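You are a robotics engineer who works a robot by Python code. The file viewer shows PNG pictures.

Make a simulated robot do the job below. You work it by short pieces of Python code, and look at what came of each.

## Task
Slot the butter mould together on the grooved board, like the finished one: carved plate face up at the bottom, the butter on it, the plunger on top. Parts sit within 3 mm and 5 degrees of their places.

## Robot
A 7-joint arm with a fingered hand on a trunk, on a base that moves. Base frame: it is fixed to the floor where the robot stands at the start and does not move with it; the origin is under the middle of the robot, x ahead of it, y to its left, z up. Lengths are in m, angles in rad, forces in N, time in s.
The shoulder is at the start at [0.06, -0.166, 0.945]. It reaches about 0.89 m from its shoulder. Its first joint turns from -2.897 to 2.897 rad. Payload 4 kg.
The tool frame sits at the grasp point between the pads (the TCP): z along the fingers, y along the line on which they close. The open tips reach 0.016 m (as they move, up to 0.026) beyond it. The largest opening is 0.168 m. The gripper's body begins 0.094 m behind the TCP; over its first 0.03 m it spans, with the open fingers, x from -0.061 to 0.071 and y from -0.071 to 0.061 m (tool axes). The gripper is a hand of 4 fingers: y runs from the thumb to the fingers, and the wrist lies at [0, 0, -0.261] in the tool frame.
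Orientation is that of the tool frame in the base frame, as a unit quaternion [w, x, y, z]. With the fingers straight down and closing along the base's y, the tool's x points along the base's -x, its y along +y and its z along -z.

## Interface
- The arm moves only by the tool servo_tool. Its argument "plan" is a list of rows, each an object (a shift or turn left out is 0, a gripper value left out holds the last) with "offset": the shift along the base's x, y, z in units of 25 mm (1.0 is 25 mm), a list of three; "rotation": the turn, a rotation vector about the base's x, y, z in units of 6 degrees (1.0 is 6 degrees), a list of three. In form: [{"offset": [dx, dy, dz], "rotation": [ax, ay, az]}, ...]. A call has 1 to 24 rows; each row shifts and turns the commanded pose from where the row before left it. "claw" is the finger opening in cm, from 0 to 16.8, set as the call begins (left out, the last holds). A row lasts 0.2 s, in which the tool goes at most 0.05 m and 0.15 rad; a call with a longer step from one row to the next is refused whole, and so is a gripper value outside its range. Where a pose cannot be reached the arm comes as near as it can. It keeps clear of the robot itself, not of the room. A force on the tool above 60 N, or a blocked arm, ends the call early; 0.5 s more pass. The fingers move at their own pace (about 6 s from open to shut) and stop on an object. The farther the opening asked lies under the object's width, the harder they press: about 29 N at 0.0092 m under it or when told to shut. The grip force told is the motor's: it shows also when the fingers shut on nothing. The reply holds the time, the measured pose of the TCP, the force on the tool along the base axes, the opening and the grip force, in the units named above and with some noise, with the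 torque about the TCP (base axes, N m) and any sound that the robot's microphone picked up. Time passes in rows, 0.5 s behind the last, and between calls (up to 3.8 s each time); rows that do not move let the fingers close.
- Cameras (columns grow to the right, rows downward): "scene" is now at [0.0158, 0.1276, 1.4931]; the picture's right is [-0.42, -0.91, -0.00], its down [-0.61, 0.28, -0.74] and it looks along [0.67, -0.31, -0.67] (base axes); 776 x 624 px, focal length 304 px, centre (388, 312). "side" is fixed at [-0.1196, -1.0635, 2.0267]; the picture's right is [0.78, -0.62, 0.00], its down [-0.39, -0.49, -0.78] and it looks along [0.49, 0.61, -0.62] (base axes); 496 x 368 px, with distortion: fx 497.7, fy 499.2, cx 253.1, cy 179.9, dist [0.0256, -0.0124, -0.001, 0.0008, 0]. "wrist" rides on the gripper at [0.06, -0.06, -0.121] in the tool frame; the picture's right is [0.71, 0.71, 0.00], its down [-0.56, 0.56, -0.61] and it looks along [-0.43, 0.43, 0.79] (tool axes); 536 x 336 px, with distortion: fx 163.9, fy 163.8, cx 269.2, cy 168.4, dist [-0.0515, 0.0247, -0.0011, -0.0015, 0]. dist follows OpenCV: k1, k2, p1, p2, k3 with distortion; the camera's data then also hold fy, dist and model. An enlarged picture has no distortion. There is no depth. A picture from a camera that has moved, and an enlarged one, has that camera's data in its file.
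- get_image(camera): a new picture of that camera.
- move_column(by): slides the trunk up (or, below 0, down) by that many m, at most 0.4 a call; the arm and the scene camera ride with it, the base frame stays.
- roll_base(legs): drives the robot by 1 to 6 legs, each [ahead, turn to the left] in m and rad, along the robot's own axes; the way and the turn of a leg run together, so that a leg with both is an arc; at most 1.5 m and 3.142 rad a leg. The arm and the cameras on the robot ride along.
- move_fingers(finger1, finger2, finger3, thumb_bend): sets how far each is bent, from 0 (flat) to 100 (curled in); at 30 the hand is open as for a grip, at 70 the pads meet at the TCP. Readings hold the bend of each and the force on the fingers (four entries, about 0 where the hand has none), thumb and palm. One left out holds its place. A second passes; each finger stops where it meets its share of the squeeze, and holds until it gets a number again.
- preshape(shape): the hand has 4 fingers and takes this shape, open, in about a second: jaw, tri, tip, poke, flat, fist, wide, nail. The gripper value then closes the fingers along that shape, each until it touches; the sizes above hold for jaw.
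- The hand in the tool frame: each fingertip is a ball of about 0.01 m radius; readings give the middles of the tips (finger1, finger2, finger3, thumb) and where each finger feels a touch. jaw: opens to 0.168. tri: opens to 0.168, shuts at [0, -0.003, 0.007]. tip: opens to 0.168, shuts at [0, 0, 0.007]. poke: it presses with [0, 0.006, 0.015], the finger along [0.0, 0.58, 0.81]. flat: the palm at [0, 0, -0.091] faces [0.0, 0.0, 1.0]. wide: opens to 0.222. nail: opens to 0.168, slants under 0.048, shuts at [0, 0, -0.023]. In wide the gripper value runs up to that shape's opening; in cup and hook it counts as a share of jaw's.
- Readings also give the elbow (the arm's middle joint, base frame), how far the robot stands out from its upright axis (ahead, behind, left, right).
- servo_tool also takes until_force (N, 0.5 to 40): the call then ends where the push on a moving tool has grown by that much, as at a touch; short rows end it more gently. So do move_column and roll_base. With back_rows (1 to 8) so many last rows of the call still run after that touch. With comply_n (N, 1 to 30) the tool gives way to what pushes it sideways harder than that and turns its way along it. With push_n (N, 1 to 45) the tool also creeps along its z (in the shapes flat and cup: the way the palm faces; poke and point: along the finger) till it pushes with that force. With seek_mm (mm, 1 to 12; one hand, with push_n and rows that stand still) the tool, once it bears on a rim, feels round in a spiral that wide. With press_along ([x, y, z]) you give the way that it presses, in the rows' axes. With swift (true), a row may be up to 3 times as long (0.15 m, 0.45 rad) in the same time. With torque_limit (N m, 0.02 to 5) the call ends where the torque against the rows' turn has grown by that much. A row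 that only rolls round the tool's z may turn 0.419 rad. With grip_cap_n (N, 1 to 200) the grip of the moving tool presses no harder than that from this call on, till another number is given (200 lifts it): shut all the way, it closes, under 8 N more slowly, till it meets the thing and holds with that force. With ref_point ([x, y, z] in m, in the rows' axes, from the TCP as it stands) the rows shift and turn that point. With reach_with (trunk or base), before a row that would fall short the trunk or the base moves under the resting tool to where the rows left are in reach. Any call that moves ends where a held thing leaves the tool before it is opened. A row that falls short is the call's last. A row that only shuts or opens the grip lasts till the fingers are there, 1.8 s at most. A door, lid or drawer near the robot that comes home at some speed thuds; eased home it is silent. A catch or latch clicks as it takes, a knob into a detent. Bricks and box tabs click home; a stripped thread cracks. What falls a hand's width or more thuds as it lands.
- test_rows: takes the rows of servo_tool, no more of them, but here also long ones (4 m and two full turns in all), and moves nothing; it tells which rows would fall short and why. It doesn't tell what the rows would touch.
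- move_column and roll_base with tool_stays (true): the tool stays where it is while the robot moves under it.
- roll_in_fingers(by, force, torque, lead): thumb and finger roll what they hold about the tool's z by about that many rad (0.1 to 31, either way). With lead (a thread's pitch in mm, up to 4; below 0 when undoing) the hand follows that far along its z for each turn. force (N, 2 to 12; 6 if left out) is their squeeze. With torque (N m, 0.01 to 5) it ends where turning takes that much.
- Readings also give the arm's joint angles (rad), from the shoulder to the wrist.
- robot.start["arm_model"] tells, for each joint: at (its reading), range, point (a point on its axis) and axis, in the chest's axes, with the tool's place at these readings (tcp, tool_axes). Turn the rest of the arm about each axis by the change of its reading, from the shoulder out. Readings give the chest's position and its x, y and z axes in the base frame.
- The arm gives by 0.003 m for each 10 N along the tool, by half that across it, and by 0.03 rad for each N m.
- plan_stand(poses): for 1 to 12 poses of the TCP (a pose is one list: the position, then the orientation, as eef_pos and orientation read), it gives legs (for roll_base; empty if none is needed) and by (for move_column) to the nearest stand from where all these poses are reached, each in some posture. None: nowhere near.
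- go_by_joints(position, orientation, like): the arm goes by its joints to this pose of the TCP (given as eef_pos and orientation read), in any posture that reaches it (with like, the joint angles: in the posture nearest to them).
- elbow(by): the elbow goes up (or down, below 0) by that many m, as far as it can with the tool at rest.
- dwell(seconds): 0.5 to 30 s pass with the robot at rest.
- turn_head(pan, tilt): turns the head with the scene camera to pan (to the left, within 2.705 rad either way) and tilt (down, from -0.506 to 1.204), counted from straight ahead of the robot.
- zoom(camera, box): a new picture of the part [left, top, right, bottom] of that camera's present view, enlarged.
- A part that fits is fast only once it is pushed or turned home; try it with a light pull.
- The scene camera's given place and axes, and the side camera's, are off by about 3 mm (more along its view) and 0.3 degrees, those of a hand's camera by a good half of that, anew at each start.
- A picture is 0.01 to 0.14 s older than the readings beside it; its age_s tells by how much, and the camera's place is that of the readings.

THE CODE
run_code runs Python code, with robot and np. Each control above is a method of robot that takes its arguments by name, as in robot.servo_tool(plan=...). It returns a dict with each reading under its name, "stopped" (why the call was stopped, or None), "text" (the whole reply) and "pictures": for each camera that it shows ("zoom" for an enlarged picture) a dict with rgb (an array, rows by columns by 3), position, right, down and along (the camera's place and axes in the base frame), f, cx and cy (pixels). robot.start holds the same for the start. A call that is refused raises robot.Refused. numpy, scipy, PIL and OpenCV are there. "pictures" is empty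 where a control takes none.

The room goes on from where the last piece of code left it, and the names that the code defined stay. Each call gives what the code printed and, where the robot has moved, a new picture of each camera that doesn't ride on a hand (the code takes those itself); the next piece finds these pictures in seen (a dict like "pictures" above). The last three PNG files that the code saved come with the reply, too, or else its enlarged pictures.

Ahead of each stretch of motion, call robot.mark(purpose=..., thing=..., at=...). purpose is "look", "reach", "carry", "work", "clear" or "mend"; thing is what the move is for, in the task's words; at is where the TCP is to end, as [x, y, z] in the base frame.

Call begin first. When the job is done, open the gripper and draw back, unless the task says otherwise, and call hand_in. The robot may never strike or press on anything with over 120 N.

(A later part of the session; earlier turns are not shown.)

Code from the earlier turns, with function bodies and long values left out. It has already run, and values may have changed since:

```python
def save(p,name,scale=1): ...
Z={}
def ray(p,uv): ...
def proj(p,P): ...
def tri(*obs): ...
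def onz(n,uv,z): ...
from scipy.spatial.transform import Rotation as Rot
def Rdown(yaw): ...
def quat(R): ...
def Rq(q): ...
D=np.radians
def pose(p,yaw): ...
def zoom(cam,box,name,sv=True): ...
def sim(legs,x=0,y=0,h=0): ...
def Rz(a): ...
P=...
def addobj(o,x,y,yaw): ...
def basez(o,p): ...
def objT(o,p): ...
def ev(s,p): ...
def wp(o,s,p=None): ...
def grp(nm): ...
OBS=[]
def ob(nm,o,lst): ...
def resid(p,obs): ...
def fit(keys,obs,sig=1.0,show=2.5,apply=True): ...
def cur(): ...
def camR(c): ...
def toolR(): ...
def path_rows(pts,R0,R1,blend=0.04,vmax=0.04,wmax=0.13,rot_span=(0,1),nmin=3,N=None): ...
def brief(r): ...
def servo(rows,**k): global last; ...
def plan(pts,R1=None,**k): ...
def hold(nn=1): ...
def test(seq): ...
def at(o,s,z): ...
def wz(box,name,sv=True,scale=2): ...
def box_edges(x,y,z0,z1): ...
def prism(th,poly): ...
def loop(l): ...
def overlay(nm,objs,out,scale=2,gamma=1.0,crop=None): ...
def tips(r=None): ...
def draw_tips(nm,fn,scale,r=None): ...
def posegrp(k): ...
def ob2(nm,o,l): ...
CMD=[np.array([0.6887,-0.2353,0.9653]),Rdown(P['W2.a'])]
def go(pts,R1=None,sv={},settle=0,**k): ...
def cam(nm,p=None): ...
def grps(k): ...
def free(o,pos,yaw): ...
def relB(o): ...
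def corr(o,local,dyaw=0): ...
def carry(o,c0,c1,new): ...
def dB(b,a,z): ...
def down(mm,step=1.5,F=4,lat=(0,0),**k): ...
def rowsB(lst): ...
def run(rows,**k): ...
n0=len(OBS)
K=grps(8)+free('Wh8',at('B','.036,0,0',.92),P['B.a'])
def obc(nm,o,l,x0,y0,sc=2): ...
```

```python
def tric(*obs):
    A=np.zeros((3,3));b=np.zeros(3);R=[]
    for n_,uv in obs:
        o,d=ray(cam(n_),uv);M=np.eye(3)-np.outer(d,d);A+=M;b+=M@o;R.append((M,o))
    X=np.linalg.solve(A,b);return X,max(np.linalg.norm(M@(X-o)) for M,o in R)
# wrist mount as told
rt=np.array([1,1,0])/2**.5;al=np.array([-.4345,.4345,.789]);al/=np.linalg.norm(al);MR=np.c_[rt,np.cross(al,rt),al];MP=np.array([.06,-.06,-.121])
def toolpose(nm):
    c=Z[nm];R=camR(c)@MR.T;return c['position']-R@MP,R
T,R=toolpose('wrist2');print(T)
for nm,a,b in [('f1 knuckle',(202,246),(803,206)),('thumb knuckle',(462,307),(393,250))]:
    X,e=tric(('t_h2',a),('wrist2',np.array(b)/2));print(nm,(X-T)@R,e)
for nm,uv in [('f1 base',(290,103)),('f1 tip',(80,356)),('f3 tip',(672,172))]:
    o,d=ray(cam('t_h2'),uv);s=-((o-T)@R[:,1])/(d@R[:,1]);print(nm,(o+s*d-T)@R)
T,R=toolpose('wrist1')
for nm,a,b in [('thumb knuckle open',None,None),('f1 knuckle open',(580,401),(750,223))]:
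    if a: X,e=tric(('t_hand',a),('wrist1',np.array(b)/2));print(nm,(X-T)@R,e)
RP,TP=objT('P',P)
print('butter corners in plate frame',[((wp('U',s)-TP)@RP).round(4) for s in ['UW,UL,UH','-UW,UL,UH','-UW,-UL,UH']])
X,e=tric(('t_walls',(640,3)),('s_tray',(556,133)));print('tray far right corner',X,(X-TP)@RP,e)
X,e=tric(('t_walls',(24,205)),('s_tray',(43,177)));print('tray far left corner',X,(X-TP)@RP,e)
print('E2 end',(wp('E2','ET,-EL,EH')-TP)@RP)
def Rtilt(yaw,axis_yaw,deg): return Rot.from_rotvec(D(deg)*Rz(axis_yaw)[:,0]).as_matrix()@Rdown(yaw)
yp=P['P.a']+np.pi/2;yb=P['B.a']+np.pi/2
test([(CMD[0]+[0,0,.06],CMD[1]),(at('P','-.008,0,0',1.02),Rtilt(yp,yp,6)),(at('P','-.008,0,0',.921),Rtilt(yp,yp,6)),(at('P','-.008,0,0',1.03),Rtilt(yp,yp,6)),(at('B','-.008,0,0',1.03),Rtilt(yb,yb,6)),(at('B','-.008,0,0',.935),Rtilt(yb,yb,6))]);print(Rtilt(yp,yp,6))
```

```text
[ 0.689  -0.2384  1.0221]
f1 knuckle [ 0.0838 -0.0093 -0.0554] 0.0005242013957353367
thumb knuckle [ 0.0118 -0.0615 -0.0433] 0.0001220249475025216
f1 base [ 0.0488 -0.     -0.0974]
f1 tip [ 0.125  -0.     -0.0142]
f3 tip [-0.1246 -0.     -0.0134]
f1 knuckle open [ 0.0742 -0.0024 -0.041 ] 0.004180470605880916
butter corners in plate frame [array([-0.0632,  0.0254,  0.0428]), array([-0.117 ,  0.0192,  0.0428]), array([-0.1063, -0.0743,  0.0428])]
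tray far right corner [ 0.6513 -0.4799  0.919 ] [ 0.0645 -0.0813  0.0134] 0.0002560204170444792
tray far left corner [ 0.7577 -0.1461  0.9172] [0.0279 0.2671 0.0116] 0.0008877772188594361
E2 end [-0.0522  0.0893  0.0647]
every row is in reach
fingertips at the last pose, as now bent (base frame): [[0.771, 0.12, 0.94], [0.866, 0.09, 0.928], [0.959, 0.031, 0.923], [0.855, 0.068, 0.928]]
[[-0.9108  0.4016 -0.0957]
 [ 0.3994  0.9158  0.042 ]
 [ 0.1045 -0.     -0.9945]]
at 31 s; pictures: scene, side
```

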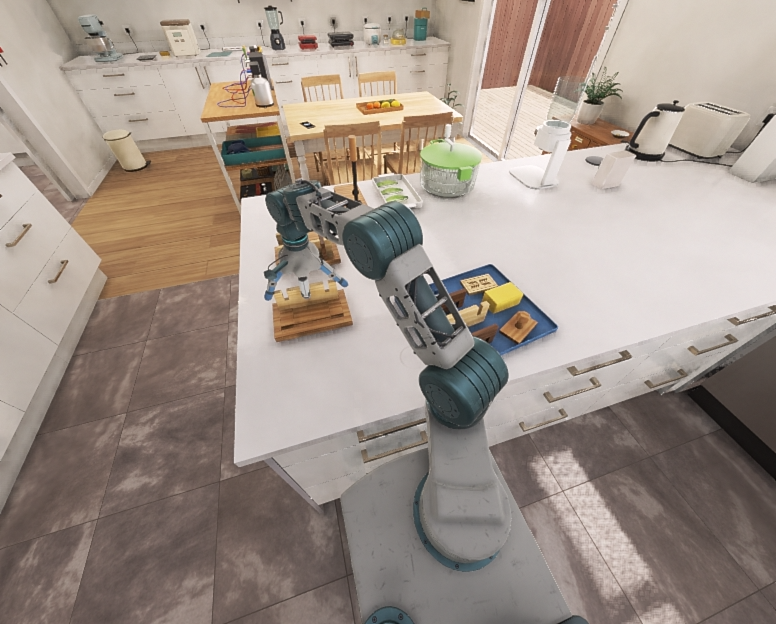

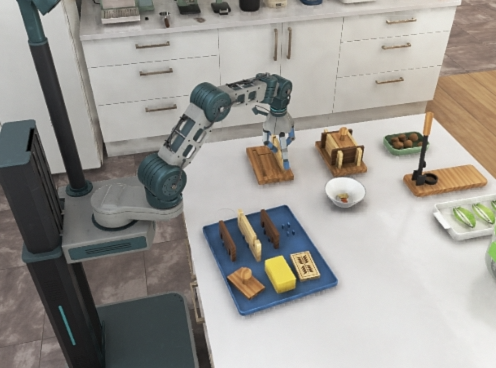

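```python
up=CMD[0]+[0,0,.06]
hov=at('P','-.009,0,0',.972)
R1=Rtilt(yp,yp,6)
rows=hold(3)+path_rows([CMD[0],up,np.r_[hov[:2],up[2]],hov],CMD[1],R1,blend=[(.025,.05),(.06,.035)],vmax=.045,rot_span=(.09,.88))
print(len(rows))
robot.mark(purpose='clear',thing='far long wall',at=up.tolist())
run(hold(3)+path_rows([CMD[0],CMD[0]+[0,0,.04]],CMD[1],CMD[1],N=3),claw=5)
robot.mark(purpose='reach',thing='carved plate',at=at('P','-.009,0,0',.922).tolist())
go([up,np.r_[hov[:2],up[2]],hov],R1,blend=[(.02,.05),(.06,.035)],vmax=.045,rot_span=(.03,.88),sv=dict(claw=11.2))
last=robot.move_fingers(finger1=0,finger3=0);print(last['text'])
Z['w11']=robot.get_image(camera='wrist')['pictures']['wrist'];overlay('w11',['P','U','E2'],'a.png',2,gamma=.8)
zoom('scene',[262,266,362,346],'t_11',False);overlay('t_11',['Wx'],'c.png',1)
```

```text
24
t 33.5 stop None pos [0.8983 0.0591 1.0158] yaw -25.77 z [ 0.0742  0.0396 -0.9965] F [0.5, 0.8, 1.1] T [0.0, 0.0, -0.01] w 0.0496 gf 0.1 chest 1.1057
t 37.6 stop None pos [ 0.6158 -0.378   0.9708] yaw 66.52 z [-0.1135  0.0521 -0.9922] F [-0.8, -0.8, -0.3] T [0.01, -0.01, 0.02] w 0.1122 gf 0.2 chest 1.1057
time_s: 38.6
eef_pos: [0.6159, -0.3779, 0.9706]
orientation: [-0.061, 0.203, 0.977, 0.014]
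force: [0.3, -0.7, 0.1]
mean force: [0.04, -0.29, 0.07]
torque: [0.02, -0.01, -0.01]
grip_width: 0.1325
grasp_force: 0.1
shape: fingers
bend: [0.0, 43.0, 0.0, 43.0]
finger forces: [0.0, 0.1, 0.0, 0.0, 0.0, 0.0]
fingertips: [[0.13, 0.0003, -0.0178], [-0.0004, 0.0654, 0.0065], [-0.1299, 0.0004, -0.0175], [0.0003, -0.0642, 0.0064]]
joint angles: [0.927, -0.379, 1.016, 0.63, -1.098, 1.644, -1.037]
elbow: [0.4521, -0.2217, 1.215]
trunk travel left (down, up): [-0.589, 0.001]
robot x, y, heading: [0.2273, 0.1643, -0.433]
stands out: [0.724, 0.26, 0.267, 0.425]
chest position: [0.2271, 0.1652, 1.1057]
chest axes: [[0.9083, -0.4183, 0.0], [0.4183, 0.9083, 0.0001], [0.0, -0.0001, 1.0]]
head pan, tilt: [-0.3, 0.85]
at 39 s; pictures: scene, side, a.png, c.png
```

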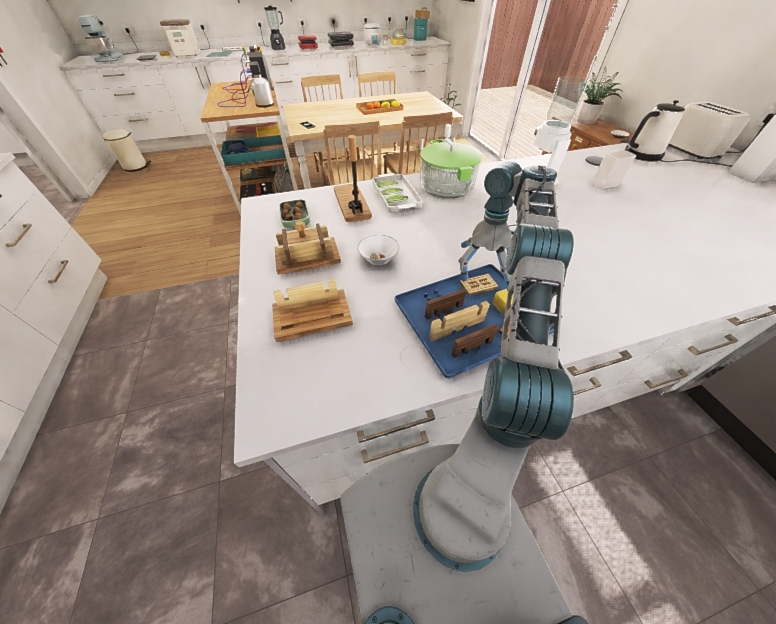

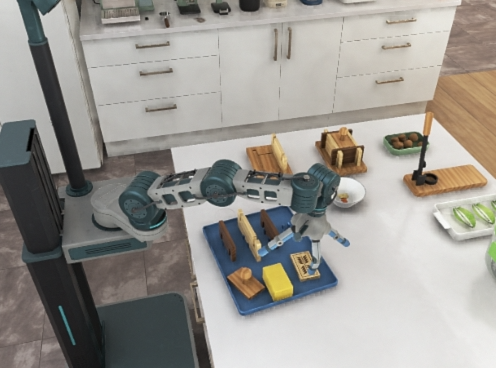

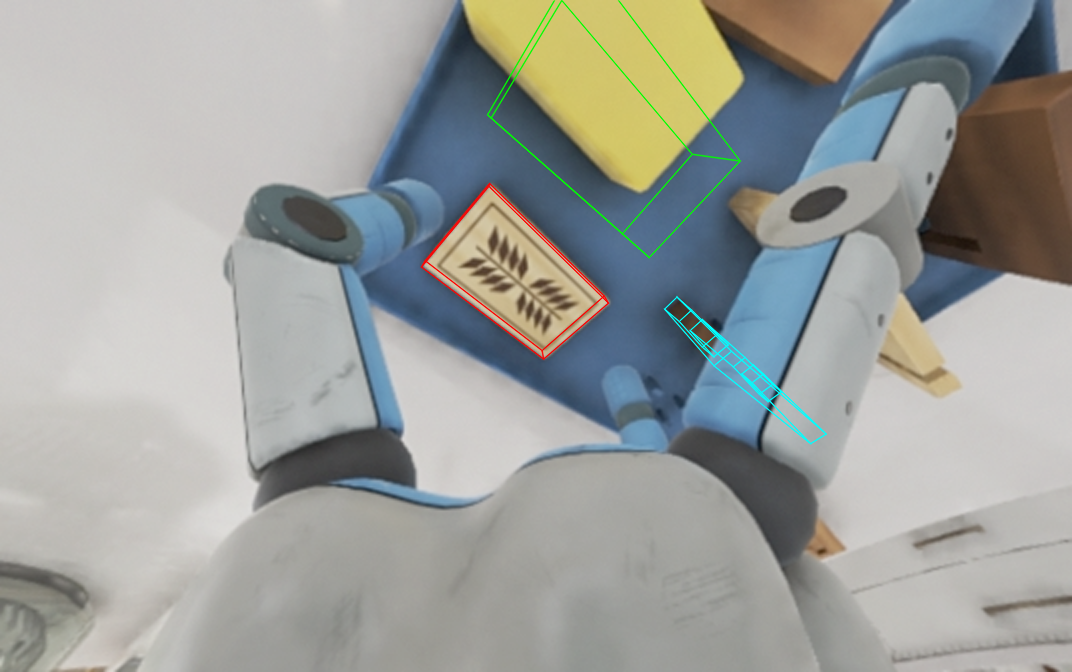

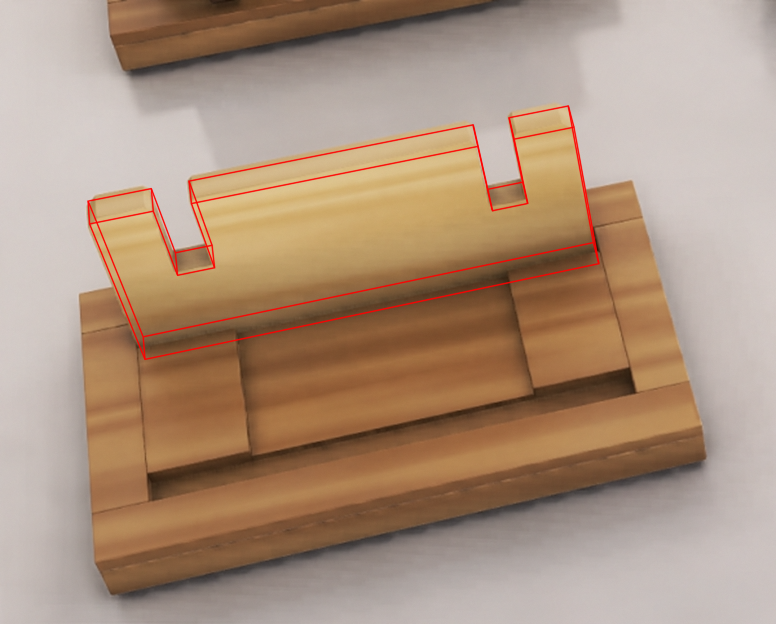

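```python
zoom('side',[220,230,330,315],'d_11',False);overlay('d_11',['U','Q','P','E1','W1'],'a.png',2)
wz([205,0,385,113],'w11a',False);overlay('w11a',[],'b.png',2,gamma=.9)
wz([190,85,340,185],'w11b',False);overlay('w11b',[],'c.png',2,gamma=.9)
```

```text
at 39 s; pictures: a.png, b.png, c.png
```

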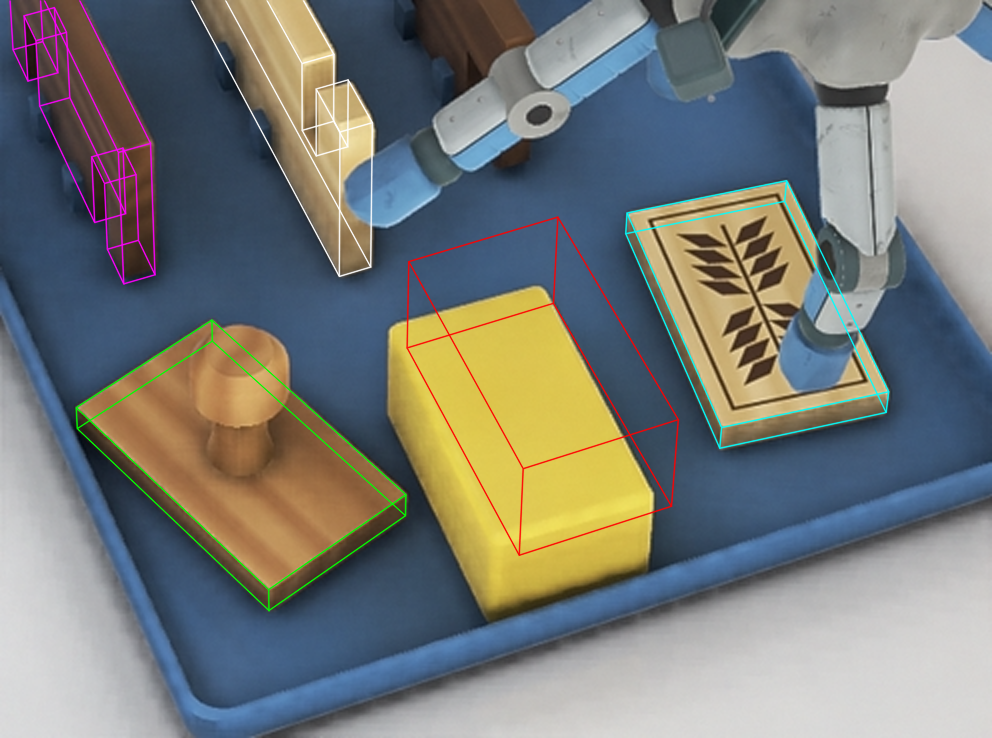

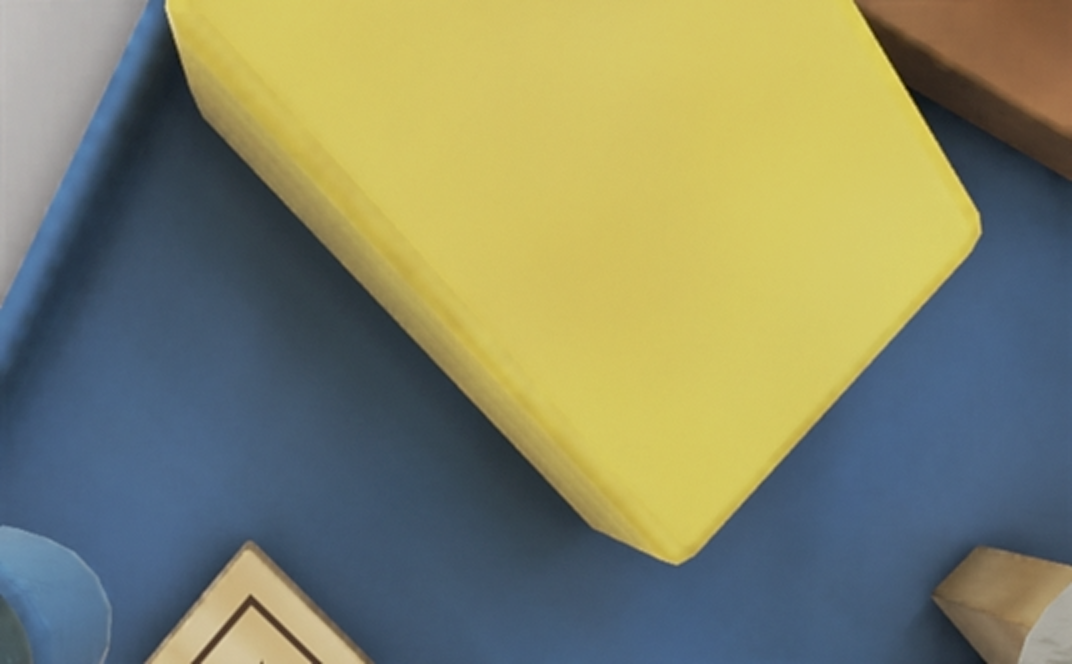

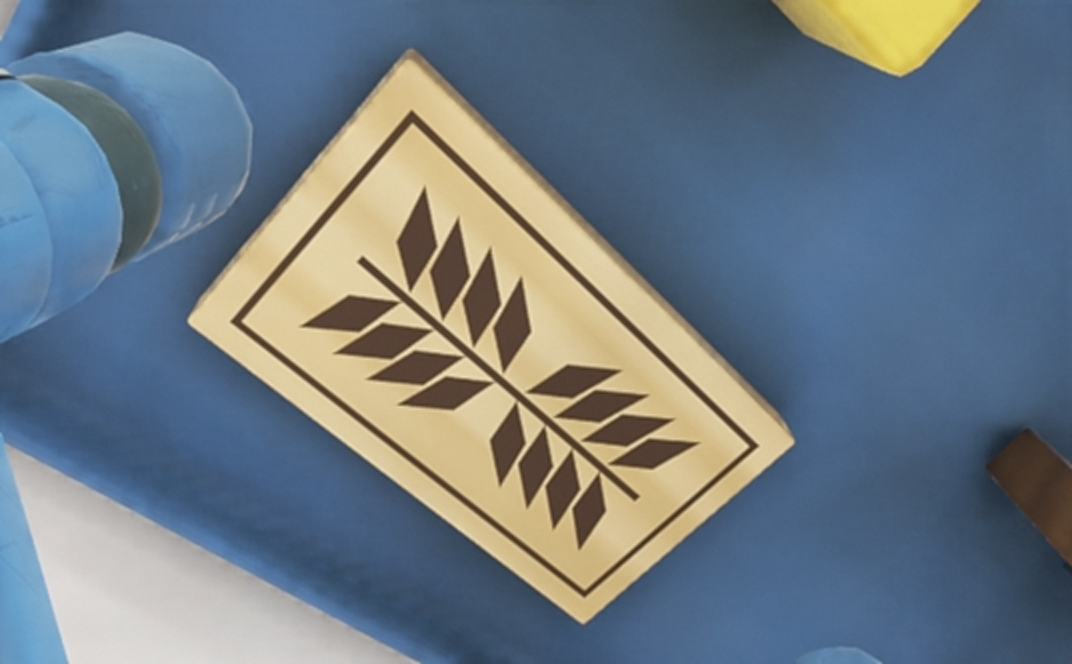

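```python
grps(11);addobj('U2',.515,-.385,-17)
ob2('w11b','P',[('-PW,-PL,PH',409,55),('PW,-PL,PH',186,321),('PW,PL,PH',583,627),('-PW,PL,PH',797,442)])
P.update(OW=.0235,OL=.0435)
ob2('w11b','P',[('-OW,-OL,PH',412,116),('OW,-OL,PH',236,321),('OW,OL,PH',584,594),('-OW,OL,PH',756,446)])
ob('t_parts','P',[('OW,OL,PH',112,113),('OW,-OL,PH',296,69),('-OW,-OL,PH',353,140),('-OW,OL,PH',165,188)])
ob2('w11a','U2',[('UW,UL,UH',682,574),('-UW,UL,UH',990,230),('UW,UL,0',594,531),('UW,-UL,0',198,116)])
ob2('d_11','U2',[('UW,UL,UH',544,283),('-UW,UL,UH',387,326),('UW,-UL,UH',656,490),('-UW,-UL,0',490,625)])
OBS[:]=[o for o in OBS if o[1] not in('Wh5',)]
_=fit([k for k in P if not k.startswith(('F.','Wx','Wh5'))],OBS,show=3)
RP,TP=objT('P',P)
print('butter corners in plate frame',[((wp('U2',s)-TP)@RP).round(4) for s in ['UW,UL,UH','-UW,UL,UH','-UW,-UL,UH','UW,-UL,UH']])
print('W1 end',(wp('W1','WT,-WL,WH')-TP)@RP)
print('tips',(tips()-TP)@RP);print(toolpose('w11'),CMD)
```

```text
rms 0.81
   ('t_board', 'B', '-GI,-GL,BH-GD') [-0.9 -4.3]
   ('t_parts', 'U', '-UW,UL,UH') [ 3.1 -0.8]
   ('t_parts', 'U', '-UW,UL,0') [-3.1  0.7]
   ('s_parts', 'U', 'UW,-UL,UH') [-3.2 -1.1]
   ('s_parts', 'U', '-UW,UL,UH') [3.7 1.7]
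   ('w11a', 'U2', 'UW,UL,0') [4.3 2.7]
BL=104.8±0.2; BW=64.6±0.1; BH=19.1±0.2; GW=43.1±0.1; GI=30.4±0.1; GL=85.5±0.1; RL=50.4±0.1; RD=3.4±0.3; GD=5.8±0.4; PL=49.4±0.1; PW=29.3±0.1; PH=10.6±0.3; UL=46.7±0.2; UW=27.2±0.1; UH=42.8±0.3; QL=49.1±0.1; QW=29.1±0.1; QH=10.6±0.3; WL=84.5±0.2; WT=5.8±0.1; WH=71.1±0.3; S1=50.0±0.1; S2=63.0±0.1; SZ=38.5±0.3; EL=60.7±0.1; ET=5.7±0.1; EH=64.8±0.3; E1=30.2±0.2; E2=43.6±0.2; EZ=32.9±0.4; TZ=903.1±1.8; FZ=905.7±1.8; C=1.8±0.2; B.x=867.7±0.7; B.y=72.8±0.7; B.a=-25.42±0.08°; P.x=624.6±0.5; P.y=-379.4±0.5; P.a=-23.79±0.13°; U.x=537.0±0.5; U.y=-368.0±0.5; U.a=-17.13±0.18°; Q.x=448.1±0.6; Q.y=-321.5±0.6; Q.a=2.02±0.13°; E1.x=491.2±0.6; E1.y=-175.7±0.6; E1.a=-17.49±0.16°; W1.x=557.8±0.5; W1.y=-196.6±0.5; W1.a=-17.11±0.15°; E2.x=625.1±0.5; E2.y=-217.1±0.5; E2.a=-17.23±0.18°; W2.x=686.8±0.5; W2.y=-236.4±0.5; W2.a=-17.23±0.15°; cs0=0.0±1.5; cs1=0.1±1.7; cs2=-3.5±1.6; cs3=0.05±0.07°; cs4=-0.25±0.08°; cs5=0.19±0.06°; ct0=0.5±1.3; ct1=-0.2±1.6; ct2=-3.8±1.7; ct3=0.02±0.08°; ct4=-0.28±0.07°; ct5=0.19±0.06°; cd0=1.9±2.8; cd1=-2.3±2.8; cd2=3.6±2.9; cd3=-0.00±0.08°; cd4=-0.02±0.10°; cd5=0.05±0.11°; cw0=0.2±0.6; cw1=0.2±1.2; cw2=1.4±1.5; cw3=0.24±0.09°; cw4=0.06±0.08°; cw5=0.01±0.08°; cp1_0=0.1±0.3; cp1_1=-0.1±0.3; cp1_2=0.1±0.3; cp1_3=0.02±0.05°; cp1_4=0.03±0.05°; cp1_5=0.01±0.05°; cp2_0=-0.0±0.3; cp2_1=-0.1±0.3; cp2_2=0.1±0.3; cp2_3=0.01±0.05°; cp2_4=0.00±0.05°; cp2_5=0.03±0.05°; WC=-0.2±0.4; cp4_0=0.0±0.4; cp4_1=0.3±0.4; cp4_2=0.1±0.3; cp4_3=-0.12±0.11°; cp4_4=-0.04±0.08°; cp4_5=-0.05±0.07°; cq4_0=-0.1±0.2; cq4_1=-0.0±0.1; cq4_2=-0.1±0.4; Wh4.x=900.0±0.7; Wh4.y=54.9±0.7; Wh4.z=938.0±1.8; Wh4.a=-25.02±0.17°; Wh4.r=-0.83±0.20°; Wh4.p=3.06±0.41°; cp5_0=-0.4±0.4; cp5_1=0.0±0.4; cp5_2=-0.8±0.4; cp5_3=0.02±0.10°; cp5_4=-0.10±0.09°; cp5_5=-0.02±0.07°; cq5_0=0.1±0.2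; cq5_1=0.0±0.1; cq5_2=-0.0±0.4; cp8_0=0.4±0.4; cp8_1=-0.2±0.4; cp8_2=0.4±0.4; cp8_3=-0.01±0.10°; cp8_4=0.07±0.10°; cp8_5=-0.10±0.08°; cq8_0=-0.0±0.2; cq8_1=-0.1±0.2; cq8_2=0.1±0.5; Wh8.x=900.8±0.9; Wh8.y=55.6±0.8; Wh8.z=919.7±1.8; Wh8.a=-25.67±0.30°; Wh8.r=-1.90±0.38°; Wh8.p=-0.34±0.91°; cp11_0=-0.2±0.5; cp11_1=0.3±0.5; cp11_2=-0.5±0.5; cp11_3=0.06±0.11°; cp11_4=-0.04±0.11°; cp11_5=-0.02±0.10°; cq11_0=-0.0±0.5; cq11_1=-0.0±0.5; cq11_2=0.0±0.5; U2.x=513.0±0.6; U2.y=-385.1±0.6; U2.a=-18.54±0.22°; OW=23.3±0.2; OL=43.5±0.2
butter corners in plate frame [array([-0.077 , -0.0012,  0.0428]), array([-0.1313, -0.0062,  0.0428]), array([-0.1227, -0.0991,  0.0428]), array([-0.0685, -0.0941,  0.0428])]
W1 end [-0.1193  0.0571  0.0711]
tips [[-0.1353 -0.0025  0.0988]
 [-0.0093  0.0633  0.0586]
 [ 0.1225 -0.001   0.0661]
 [-0.0093 -0.0663  0.0585]]
(array([ 0.6163, -0.3775,  0.9719]), array([[-0.9086,  0.402 , -0.1136],
       [ 0.3985,  0.9156,  0.0523],
       [ 0.125 ,  0.0022, -0.9921]])) [array([ 0.6166, -0.3759,  0.972 ]), array([[-0.9108,  0.4016, -0.0957],
       [ 0.3994,  0.9158,  0.042 ],
       [ 0.1045, -0.    , -0.9945]])]
at 39 s; pictures: none, as the robot has not moved
```

```python
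RP,TP=objT('P',P)
go([CMD[0]+RP@[0.001,.0012,0]+[0,0,-.044]],Rz(D(-2.5))@CMD[1],vmax=.015)
r=down(10,step=1.2,F=3)
print(r['finger forces'],r.get('touch'),'tips',(tips()-TP)@RP)
wz([185,85,345,200],'w12b',False);overlay('w12b',['P'],'c.png',2,gamma=.9)
zoom('side',[250,230,340,300],'d_12',False);overlay('d_12',[],'a.png',2)
```

```text
t 39.9 stop None pos [ 0.6191 -0.3773  0.9265] yaw 64.18 z [-0.1139  0.0568 -0.9919] F [0.5, 0.2, -0.2] T [0.01, 0.03, -0.02] w 0.1327 gf 0.1 chest 1.1057
t 42.0 stop stopped in row 8: the force on the tool changed by as much as was asked; the commanded pose now lies on the row's line, as far along as the tool got pos [ 0.6177 -0.3768  0.9215] yaw 63.59 z [-0.1136  0.0574 -0.9919] F [0.3, 0.9, 1.2] T [-0.03, 0.03, -0.01] w 0.1327 gf 0.5 chest 1.1057
[0.1, 0.0, 0.0, 0.0, 1.1, 0.0] [None, None, None, [-0.0064, -0.0701, 0.0169]] tips [[-0.134   0.0057  0.0514]
 [-0.0054  0.0659  0.0084]
 [ 0.1242 -0.0068  0.0182]
 [-0.0114 -0.0644  0.0095]]
at 42 s; pictures: scene, side, c.png, a.png
```

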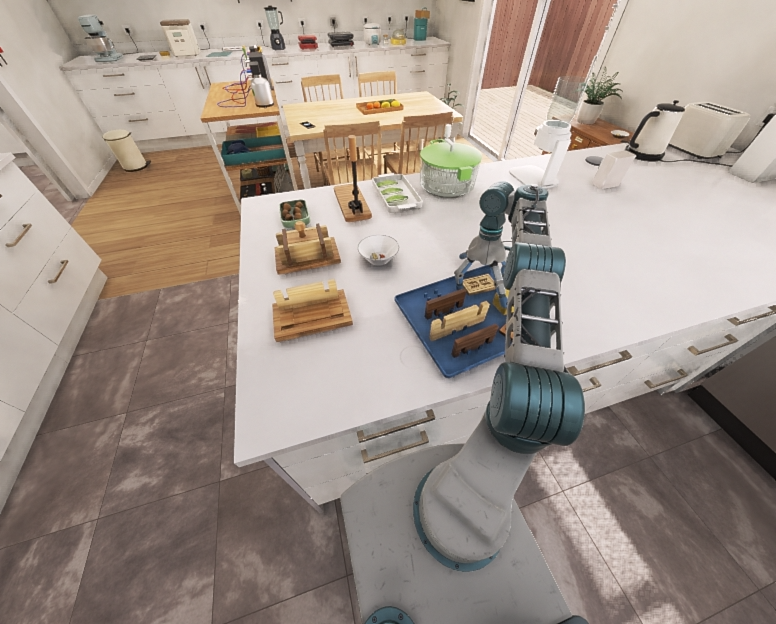

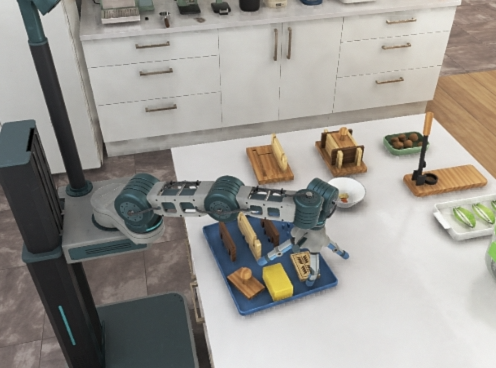

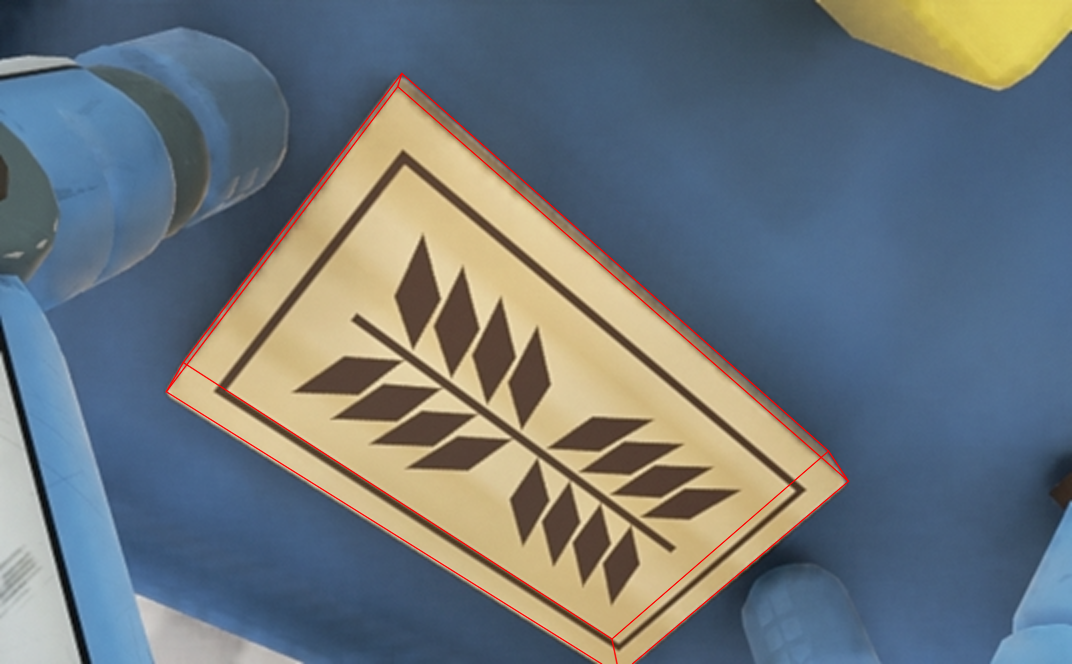

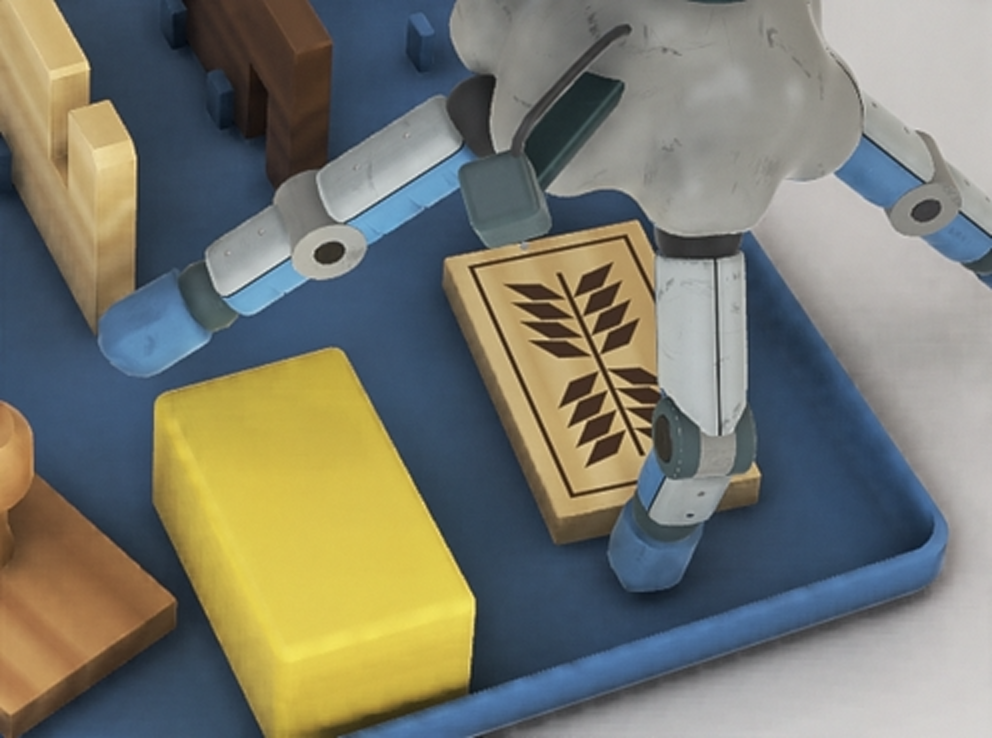

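```python
run(rowsB([((0,0,.3),(0,0,0))]),grip_cap_n=8)
last=robot.move_fingers(finger2=52,thumb_bend=52);print(last['text'])
wz([185,85,345,200],'w13b',False);overlay('w13b',['P'],'c.png',2,gamma=.9)
zoom('scene',[450,255,520,311],'t_13',False);overlay('t_13',[],'a.png',1,gamma=.8)
```

```text
t 42.3 stop None pos [ 0.6177 -0.3768  0.9215] yaw 63.59 z [-0.1136  0.0574 -0.9919] F [0.4, 0.2, 0.4] T [-0.05, 0.02, -0.03] w 0.1328 gf 0.8 chest 1.1057
time_s: 43.2
eef_pos: [0.6176, -0.3768, 0.922]
orientation: [-0.062, 0.228, 0.972, 0.015]
force: [0.1, 0.5, 2.0]
mean force: [-0.4, -0.58, 1.07]
torque: [-0.01, 0.05, -0.04]
grip_width: 0.1303
grasp_force: 2.8
shape: fingers
bend: [0.0, 47.0, 0.0, 47.0]
finger forces: [0.0, 2.5, 0.0, 0.1, 2.7, 0.0]
fingertips: [[0.1301, -0.0001, -0.0195], [0.0005, 0.0582, 0.007], [-0.1312, 0.0004, -0.019], [-0.0005, -0.058, 0.0075]]
touch: [-, [-0.0024, 0.0547, 0.0113], -, [-0.0022, -0.0551, 0.0119]]
joint angles: [1.018, -0.496, 1.199, 0.459, -1.189, 1.637, -0.873]
elbow: [0.4515, -0.235, 1.1682]
trunk travel left (down, up): [-0.589, 0.001]
robot x, y, heading: [0.2273, 0.1643, -0.433]
stands out: [0.727, 0.26, 0.267, 0.428]
chest position: [0.227, 0.1653, 1.1057]
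chest axes: [[0.9083, -0.4184, 0.0001], [0.4184, 0.9083, 0.0], [-0.0001, 0.0, 1.0]]
head pan, tilt: [-0.3, 0.85]
at 43 s; pictures: scene, side, c.png, a.png
```

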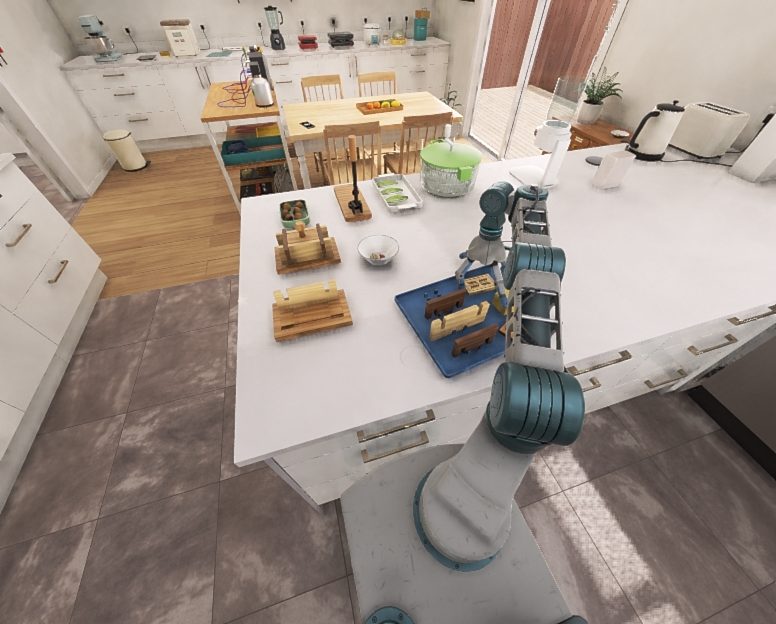

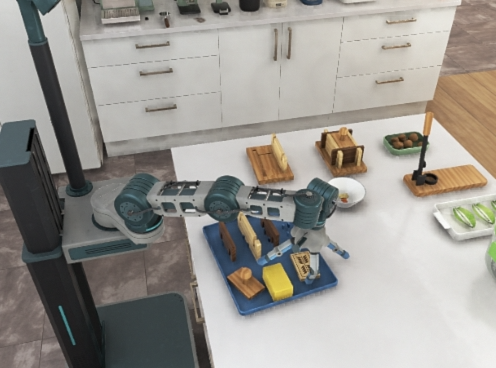

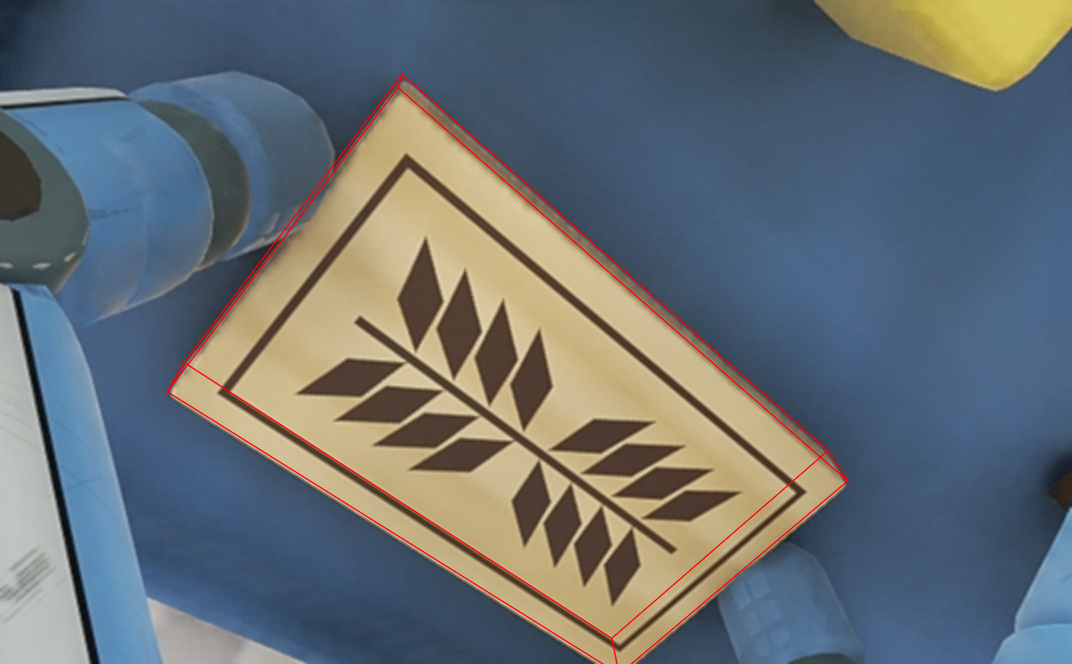

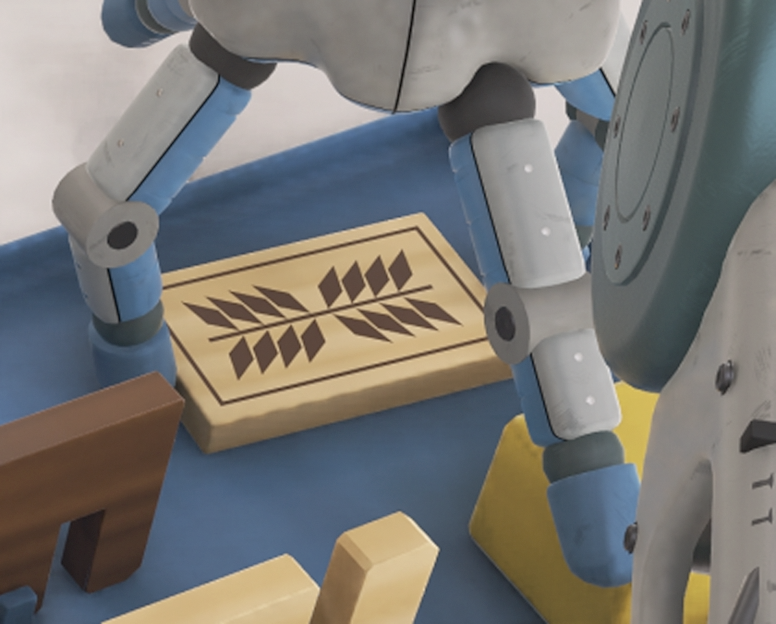

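```python
run(hold(1),grip_cap_n=18);print(last['finger forces'],last['touch'],last['bend'])
if last['finger forces'][1]<6:
    last=robot.move_fingers(finger2=53,thumb_bend=53);print(last['text'])
wz([185,85,345,200],'w14b',False);overlay('w14b',['P'],'c.png',2,gamma=.9)
```

```text
t 43.5 stop None pos [ 0.6176 -0.3766  0.922 ] yaw 63.59 z [-0.1136  0.0574 -0.9919] F [-1.3, 0.0, 2.2] T [-0.04, -0.01, -0.05] w 0.1299 gf 3.0 chest 1.1057
[0.0, 2.6, 0.1, 0.0, 3.0, 0.1] [None, [-0.0025, 0.054, 0.0106], None, [-0.0028, -0.0556, 0.0115]] [0.0, 47.0, 0.0, 47.0]
time_s: 44.4
eef_pos: [0.6178, -0.3778, 0.9223]
orientation: [-0.062, 0.227, 0.972, 0.013]
force: [-1.0, -1.5, 2.7]
mean force: [-0.54, -1.14, 2.25]
torque: [-0.12, 0.05, -0.06]
grip_width: 0.1242
grasp_force: 9.7
shape: fingers
bend: [0.0, 46.0, 0.0, 49.0]
finger forces: [0.0, 8.9, 0.1, 0.0, 11.1, 0.1]
fingertips: [[0.1267, -0.0006, -0.0147], [0.0009, 0.0593, 0.0068], [-0.1267, -0.0003, -0.0151], [-0.0005, -0.0542, 0.0073]]
touch: [-, [-0.0002, 0.0531, 0.0067], -, [-0.001, -0.049, 0.0092]]
joint angles: [1.019, -0.497, 1.201, 0.457, -1.189, 1.639, -0.871]
elbow: [0.4528, -0.2346, 1.1669]
trunk travel left (down, up): [-0.589, 0.001]
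robot x, y, heading: [0.2273, 0.1643, -0.433]
stands out: [0.722, 0.26, 0.267, 0.428]
chest position: [0.2269, 0.1653, 1.1057]
chest axes: [[0.9082, -0.4184, 0.0001], [0.4184, 0.9082, 0.0001], [-0.0002, -0.0001, 1.0]]
head pan, tilt: [-0.3, 0.85]
at 44 s; pictures: scene, side, c.png
```

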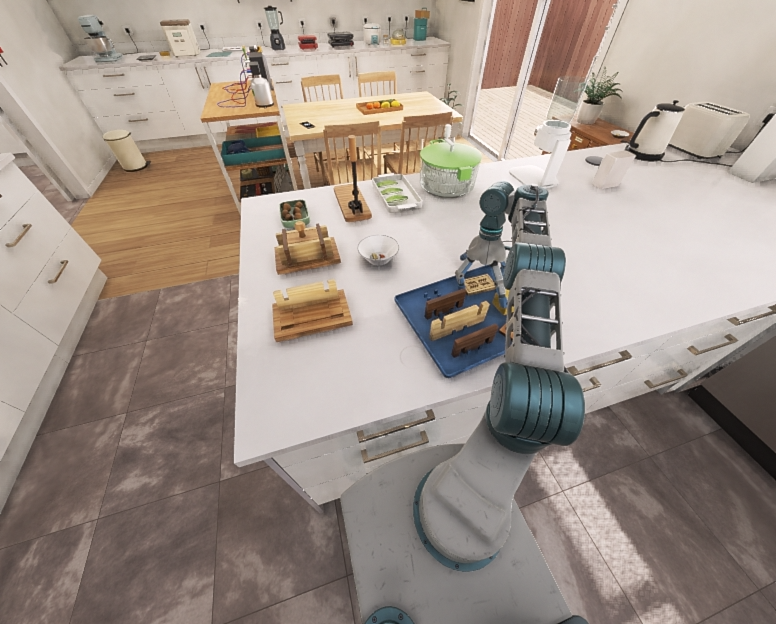

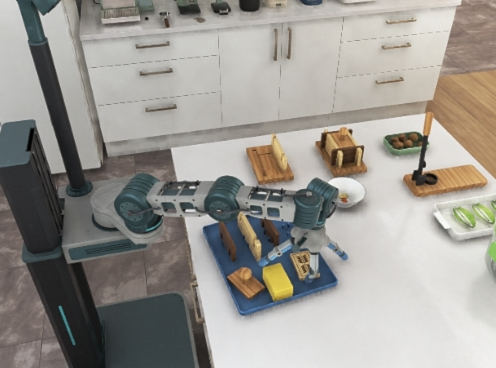

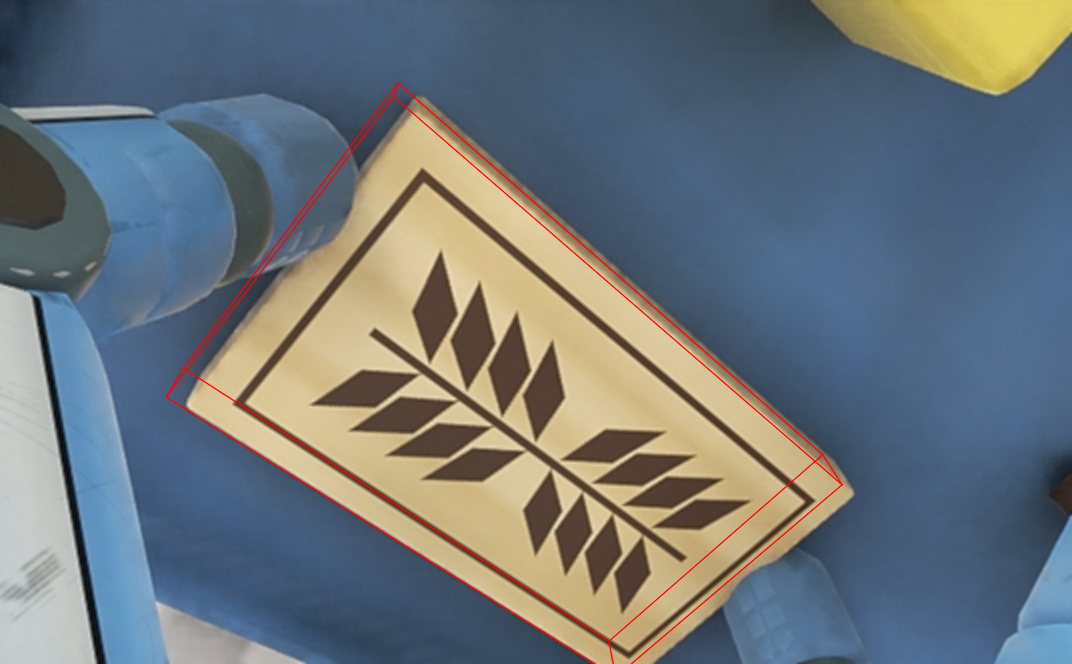

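```python
CMD[0]=np.array([0.6180,-0.3765,0.9218])
dR=Rz(P['B.a']-P['P.a']);off=dR@(np.array([0.6178,-0.3775,0.9222])-wp('P','0,.0025,0'))
tgt=wp('B','-.006,0,BH+.012')+off
robot.mark(purpose='carry',thing='carved plate, to the recess of the board',at=(wp('B','0,0,BH-RD')+off).tolist())
go([np.r_[CMD[0][:2],1.03],np.r_[tgt[:2],1.03],np.r_[tgt[:2],1.012]],dR@CMD[1],blend=[(.035,.05),(.05,.018)],vmax=.032,rot_span=(.2,.9))
print(last['finger forces'],last['touch'],last['fingertips'])
Z['w15']=robot.get_image(camera='wrist')['pictures']['wrist'];overlay('w15',['B','Wx'],'a.png',2,gamma=.8)
wz([185,90,345,210],'w15b',False);overlay('w15b',[],'c.png',2,gamma=.9)
```

```text
t 49.6 stop None pos [0.8529 0.076  1.016 ] yaw 62.41 z [-0.1135  0.0567 -0.9919] F [0.4, -0.4, 0.5] T [-0.02, 0.0, -0.02] w 0.1242 gf 9.1 chest 1.1057
t 50.2 stop None pos [0.8546 0.0736 1.0127] yaw 62.41 z [-0.1135  0.0567 -0.9919] F [-0.3, 0.5, 0.0] T [0.01, -0.02, -0.01] w 0.1242 gf 9.2 chest 1.1057
[0.0, 9.1, 0.0, 0.0, 9.2, 0.0] [None, [-0.0001, 0.0526, 0.0074], None, [-0.0001, -0.0462, 0.0067]] [[0.1267, -0.0006, -0.0147], [0.0001, 0.0592, 0.0065], [-0.1267, -0.0003, -0.0151], [0.0006, -0.0535, 0.0071]]
at 50 s; pictures: scene, side, a.png, c.png
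```

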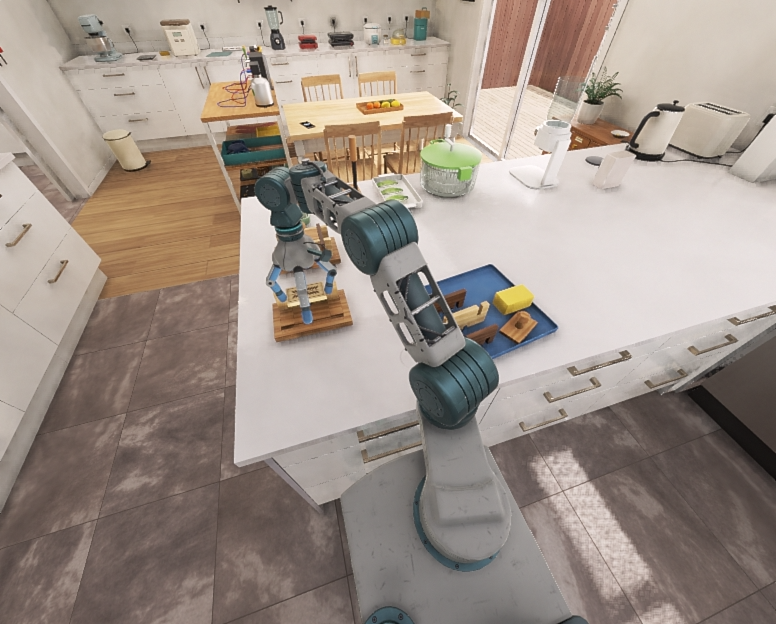

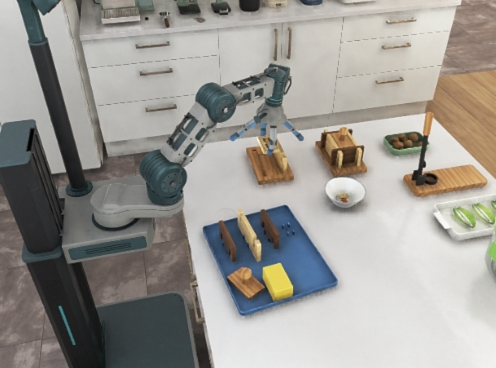

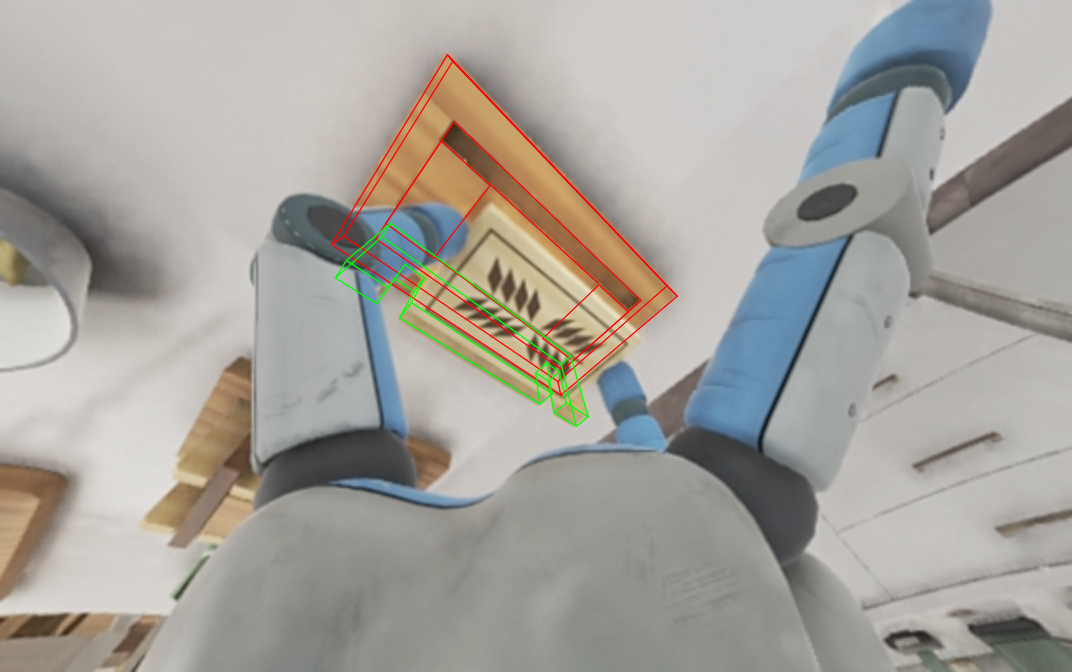

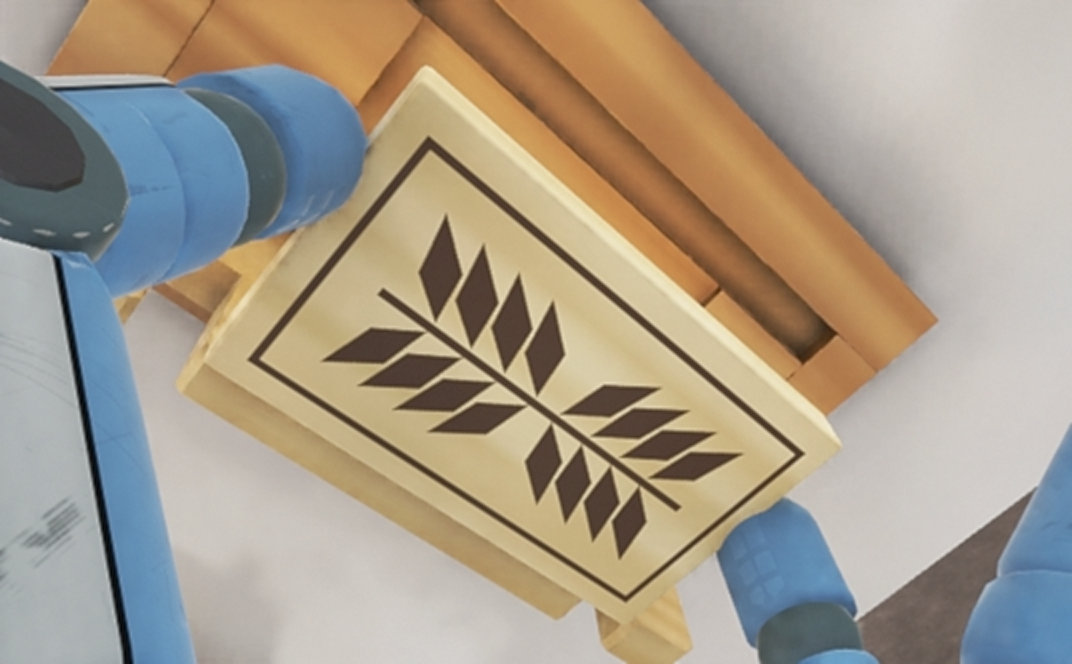

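```python
n0=len(OBS);K=free('Ph15',at('B','0,0,0',.996),P['B.a'])
ob2('w15b','Ph15',[('-OW,-OL,PH',429,141),('OW,-OL,PH',251,359),('OW,OL,PH',626,598),('-OW,OL,PH',800,454)])
_=fit(K,OBS[n0:]);relB('Ph15')
R,T=objT('Ph15',P);loc=(T-wp('B','0,0,0'))@Rz(P['B.a'])*1000
go([CMD[0]+dB(-3.5-loc[0],-loc[1],19.1+6-loc[2])],vmax=.016,settle=1)
wz([185,60,365,173],'w16a',False);overlay('w16a',[],'a.png',2,gamma=.9)
wz([185,90,345,210],'w16b',False);overlay('w16b',[],'b.png',2,gamma=.9)
zoom('scene',[262,266,362,346],'t_16',False);overlay('t_16',[],'c.png',2,crop=(70,170,720,600))
```

```text
rms 0.21
Ph15.x=861.8±0.5; Ph15.y=74.1±0.2; Ph15.z=996.7±0.8; Ph15.a=-25.29±0.28°; Ph15.r=-0.69±0.72°; Ph15.p=0.86±0.89°
Ph15 in board frame mm [-5.91 -1.33 93.59] rot deg [-0.69  0.85  0.13]
t 51.7 stop None pos [0.8587 0.0752 0.9437] yaw 62.41 z [-0.1135  0.0567 -0.9919] F [0.8, 0.0, -0.9] T [-0.01, -0.02, 0.03] w 0.1242 gf 9.2 chest 1.1057
at 52 s; pictures: scene, side, a.png, b.png, c.png
```

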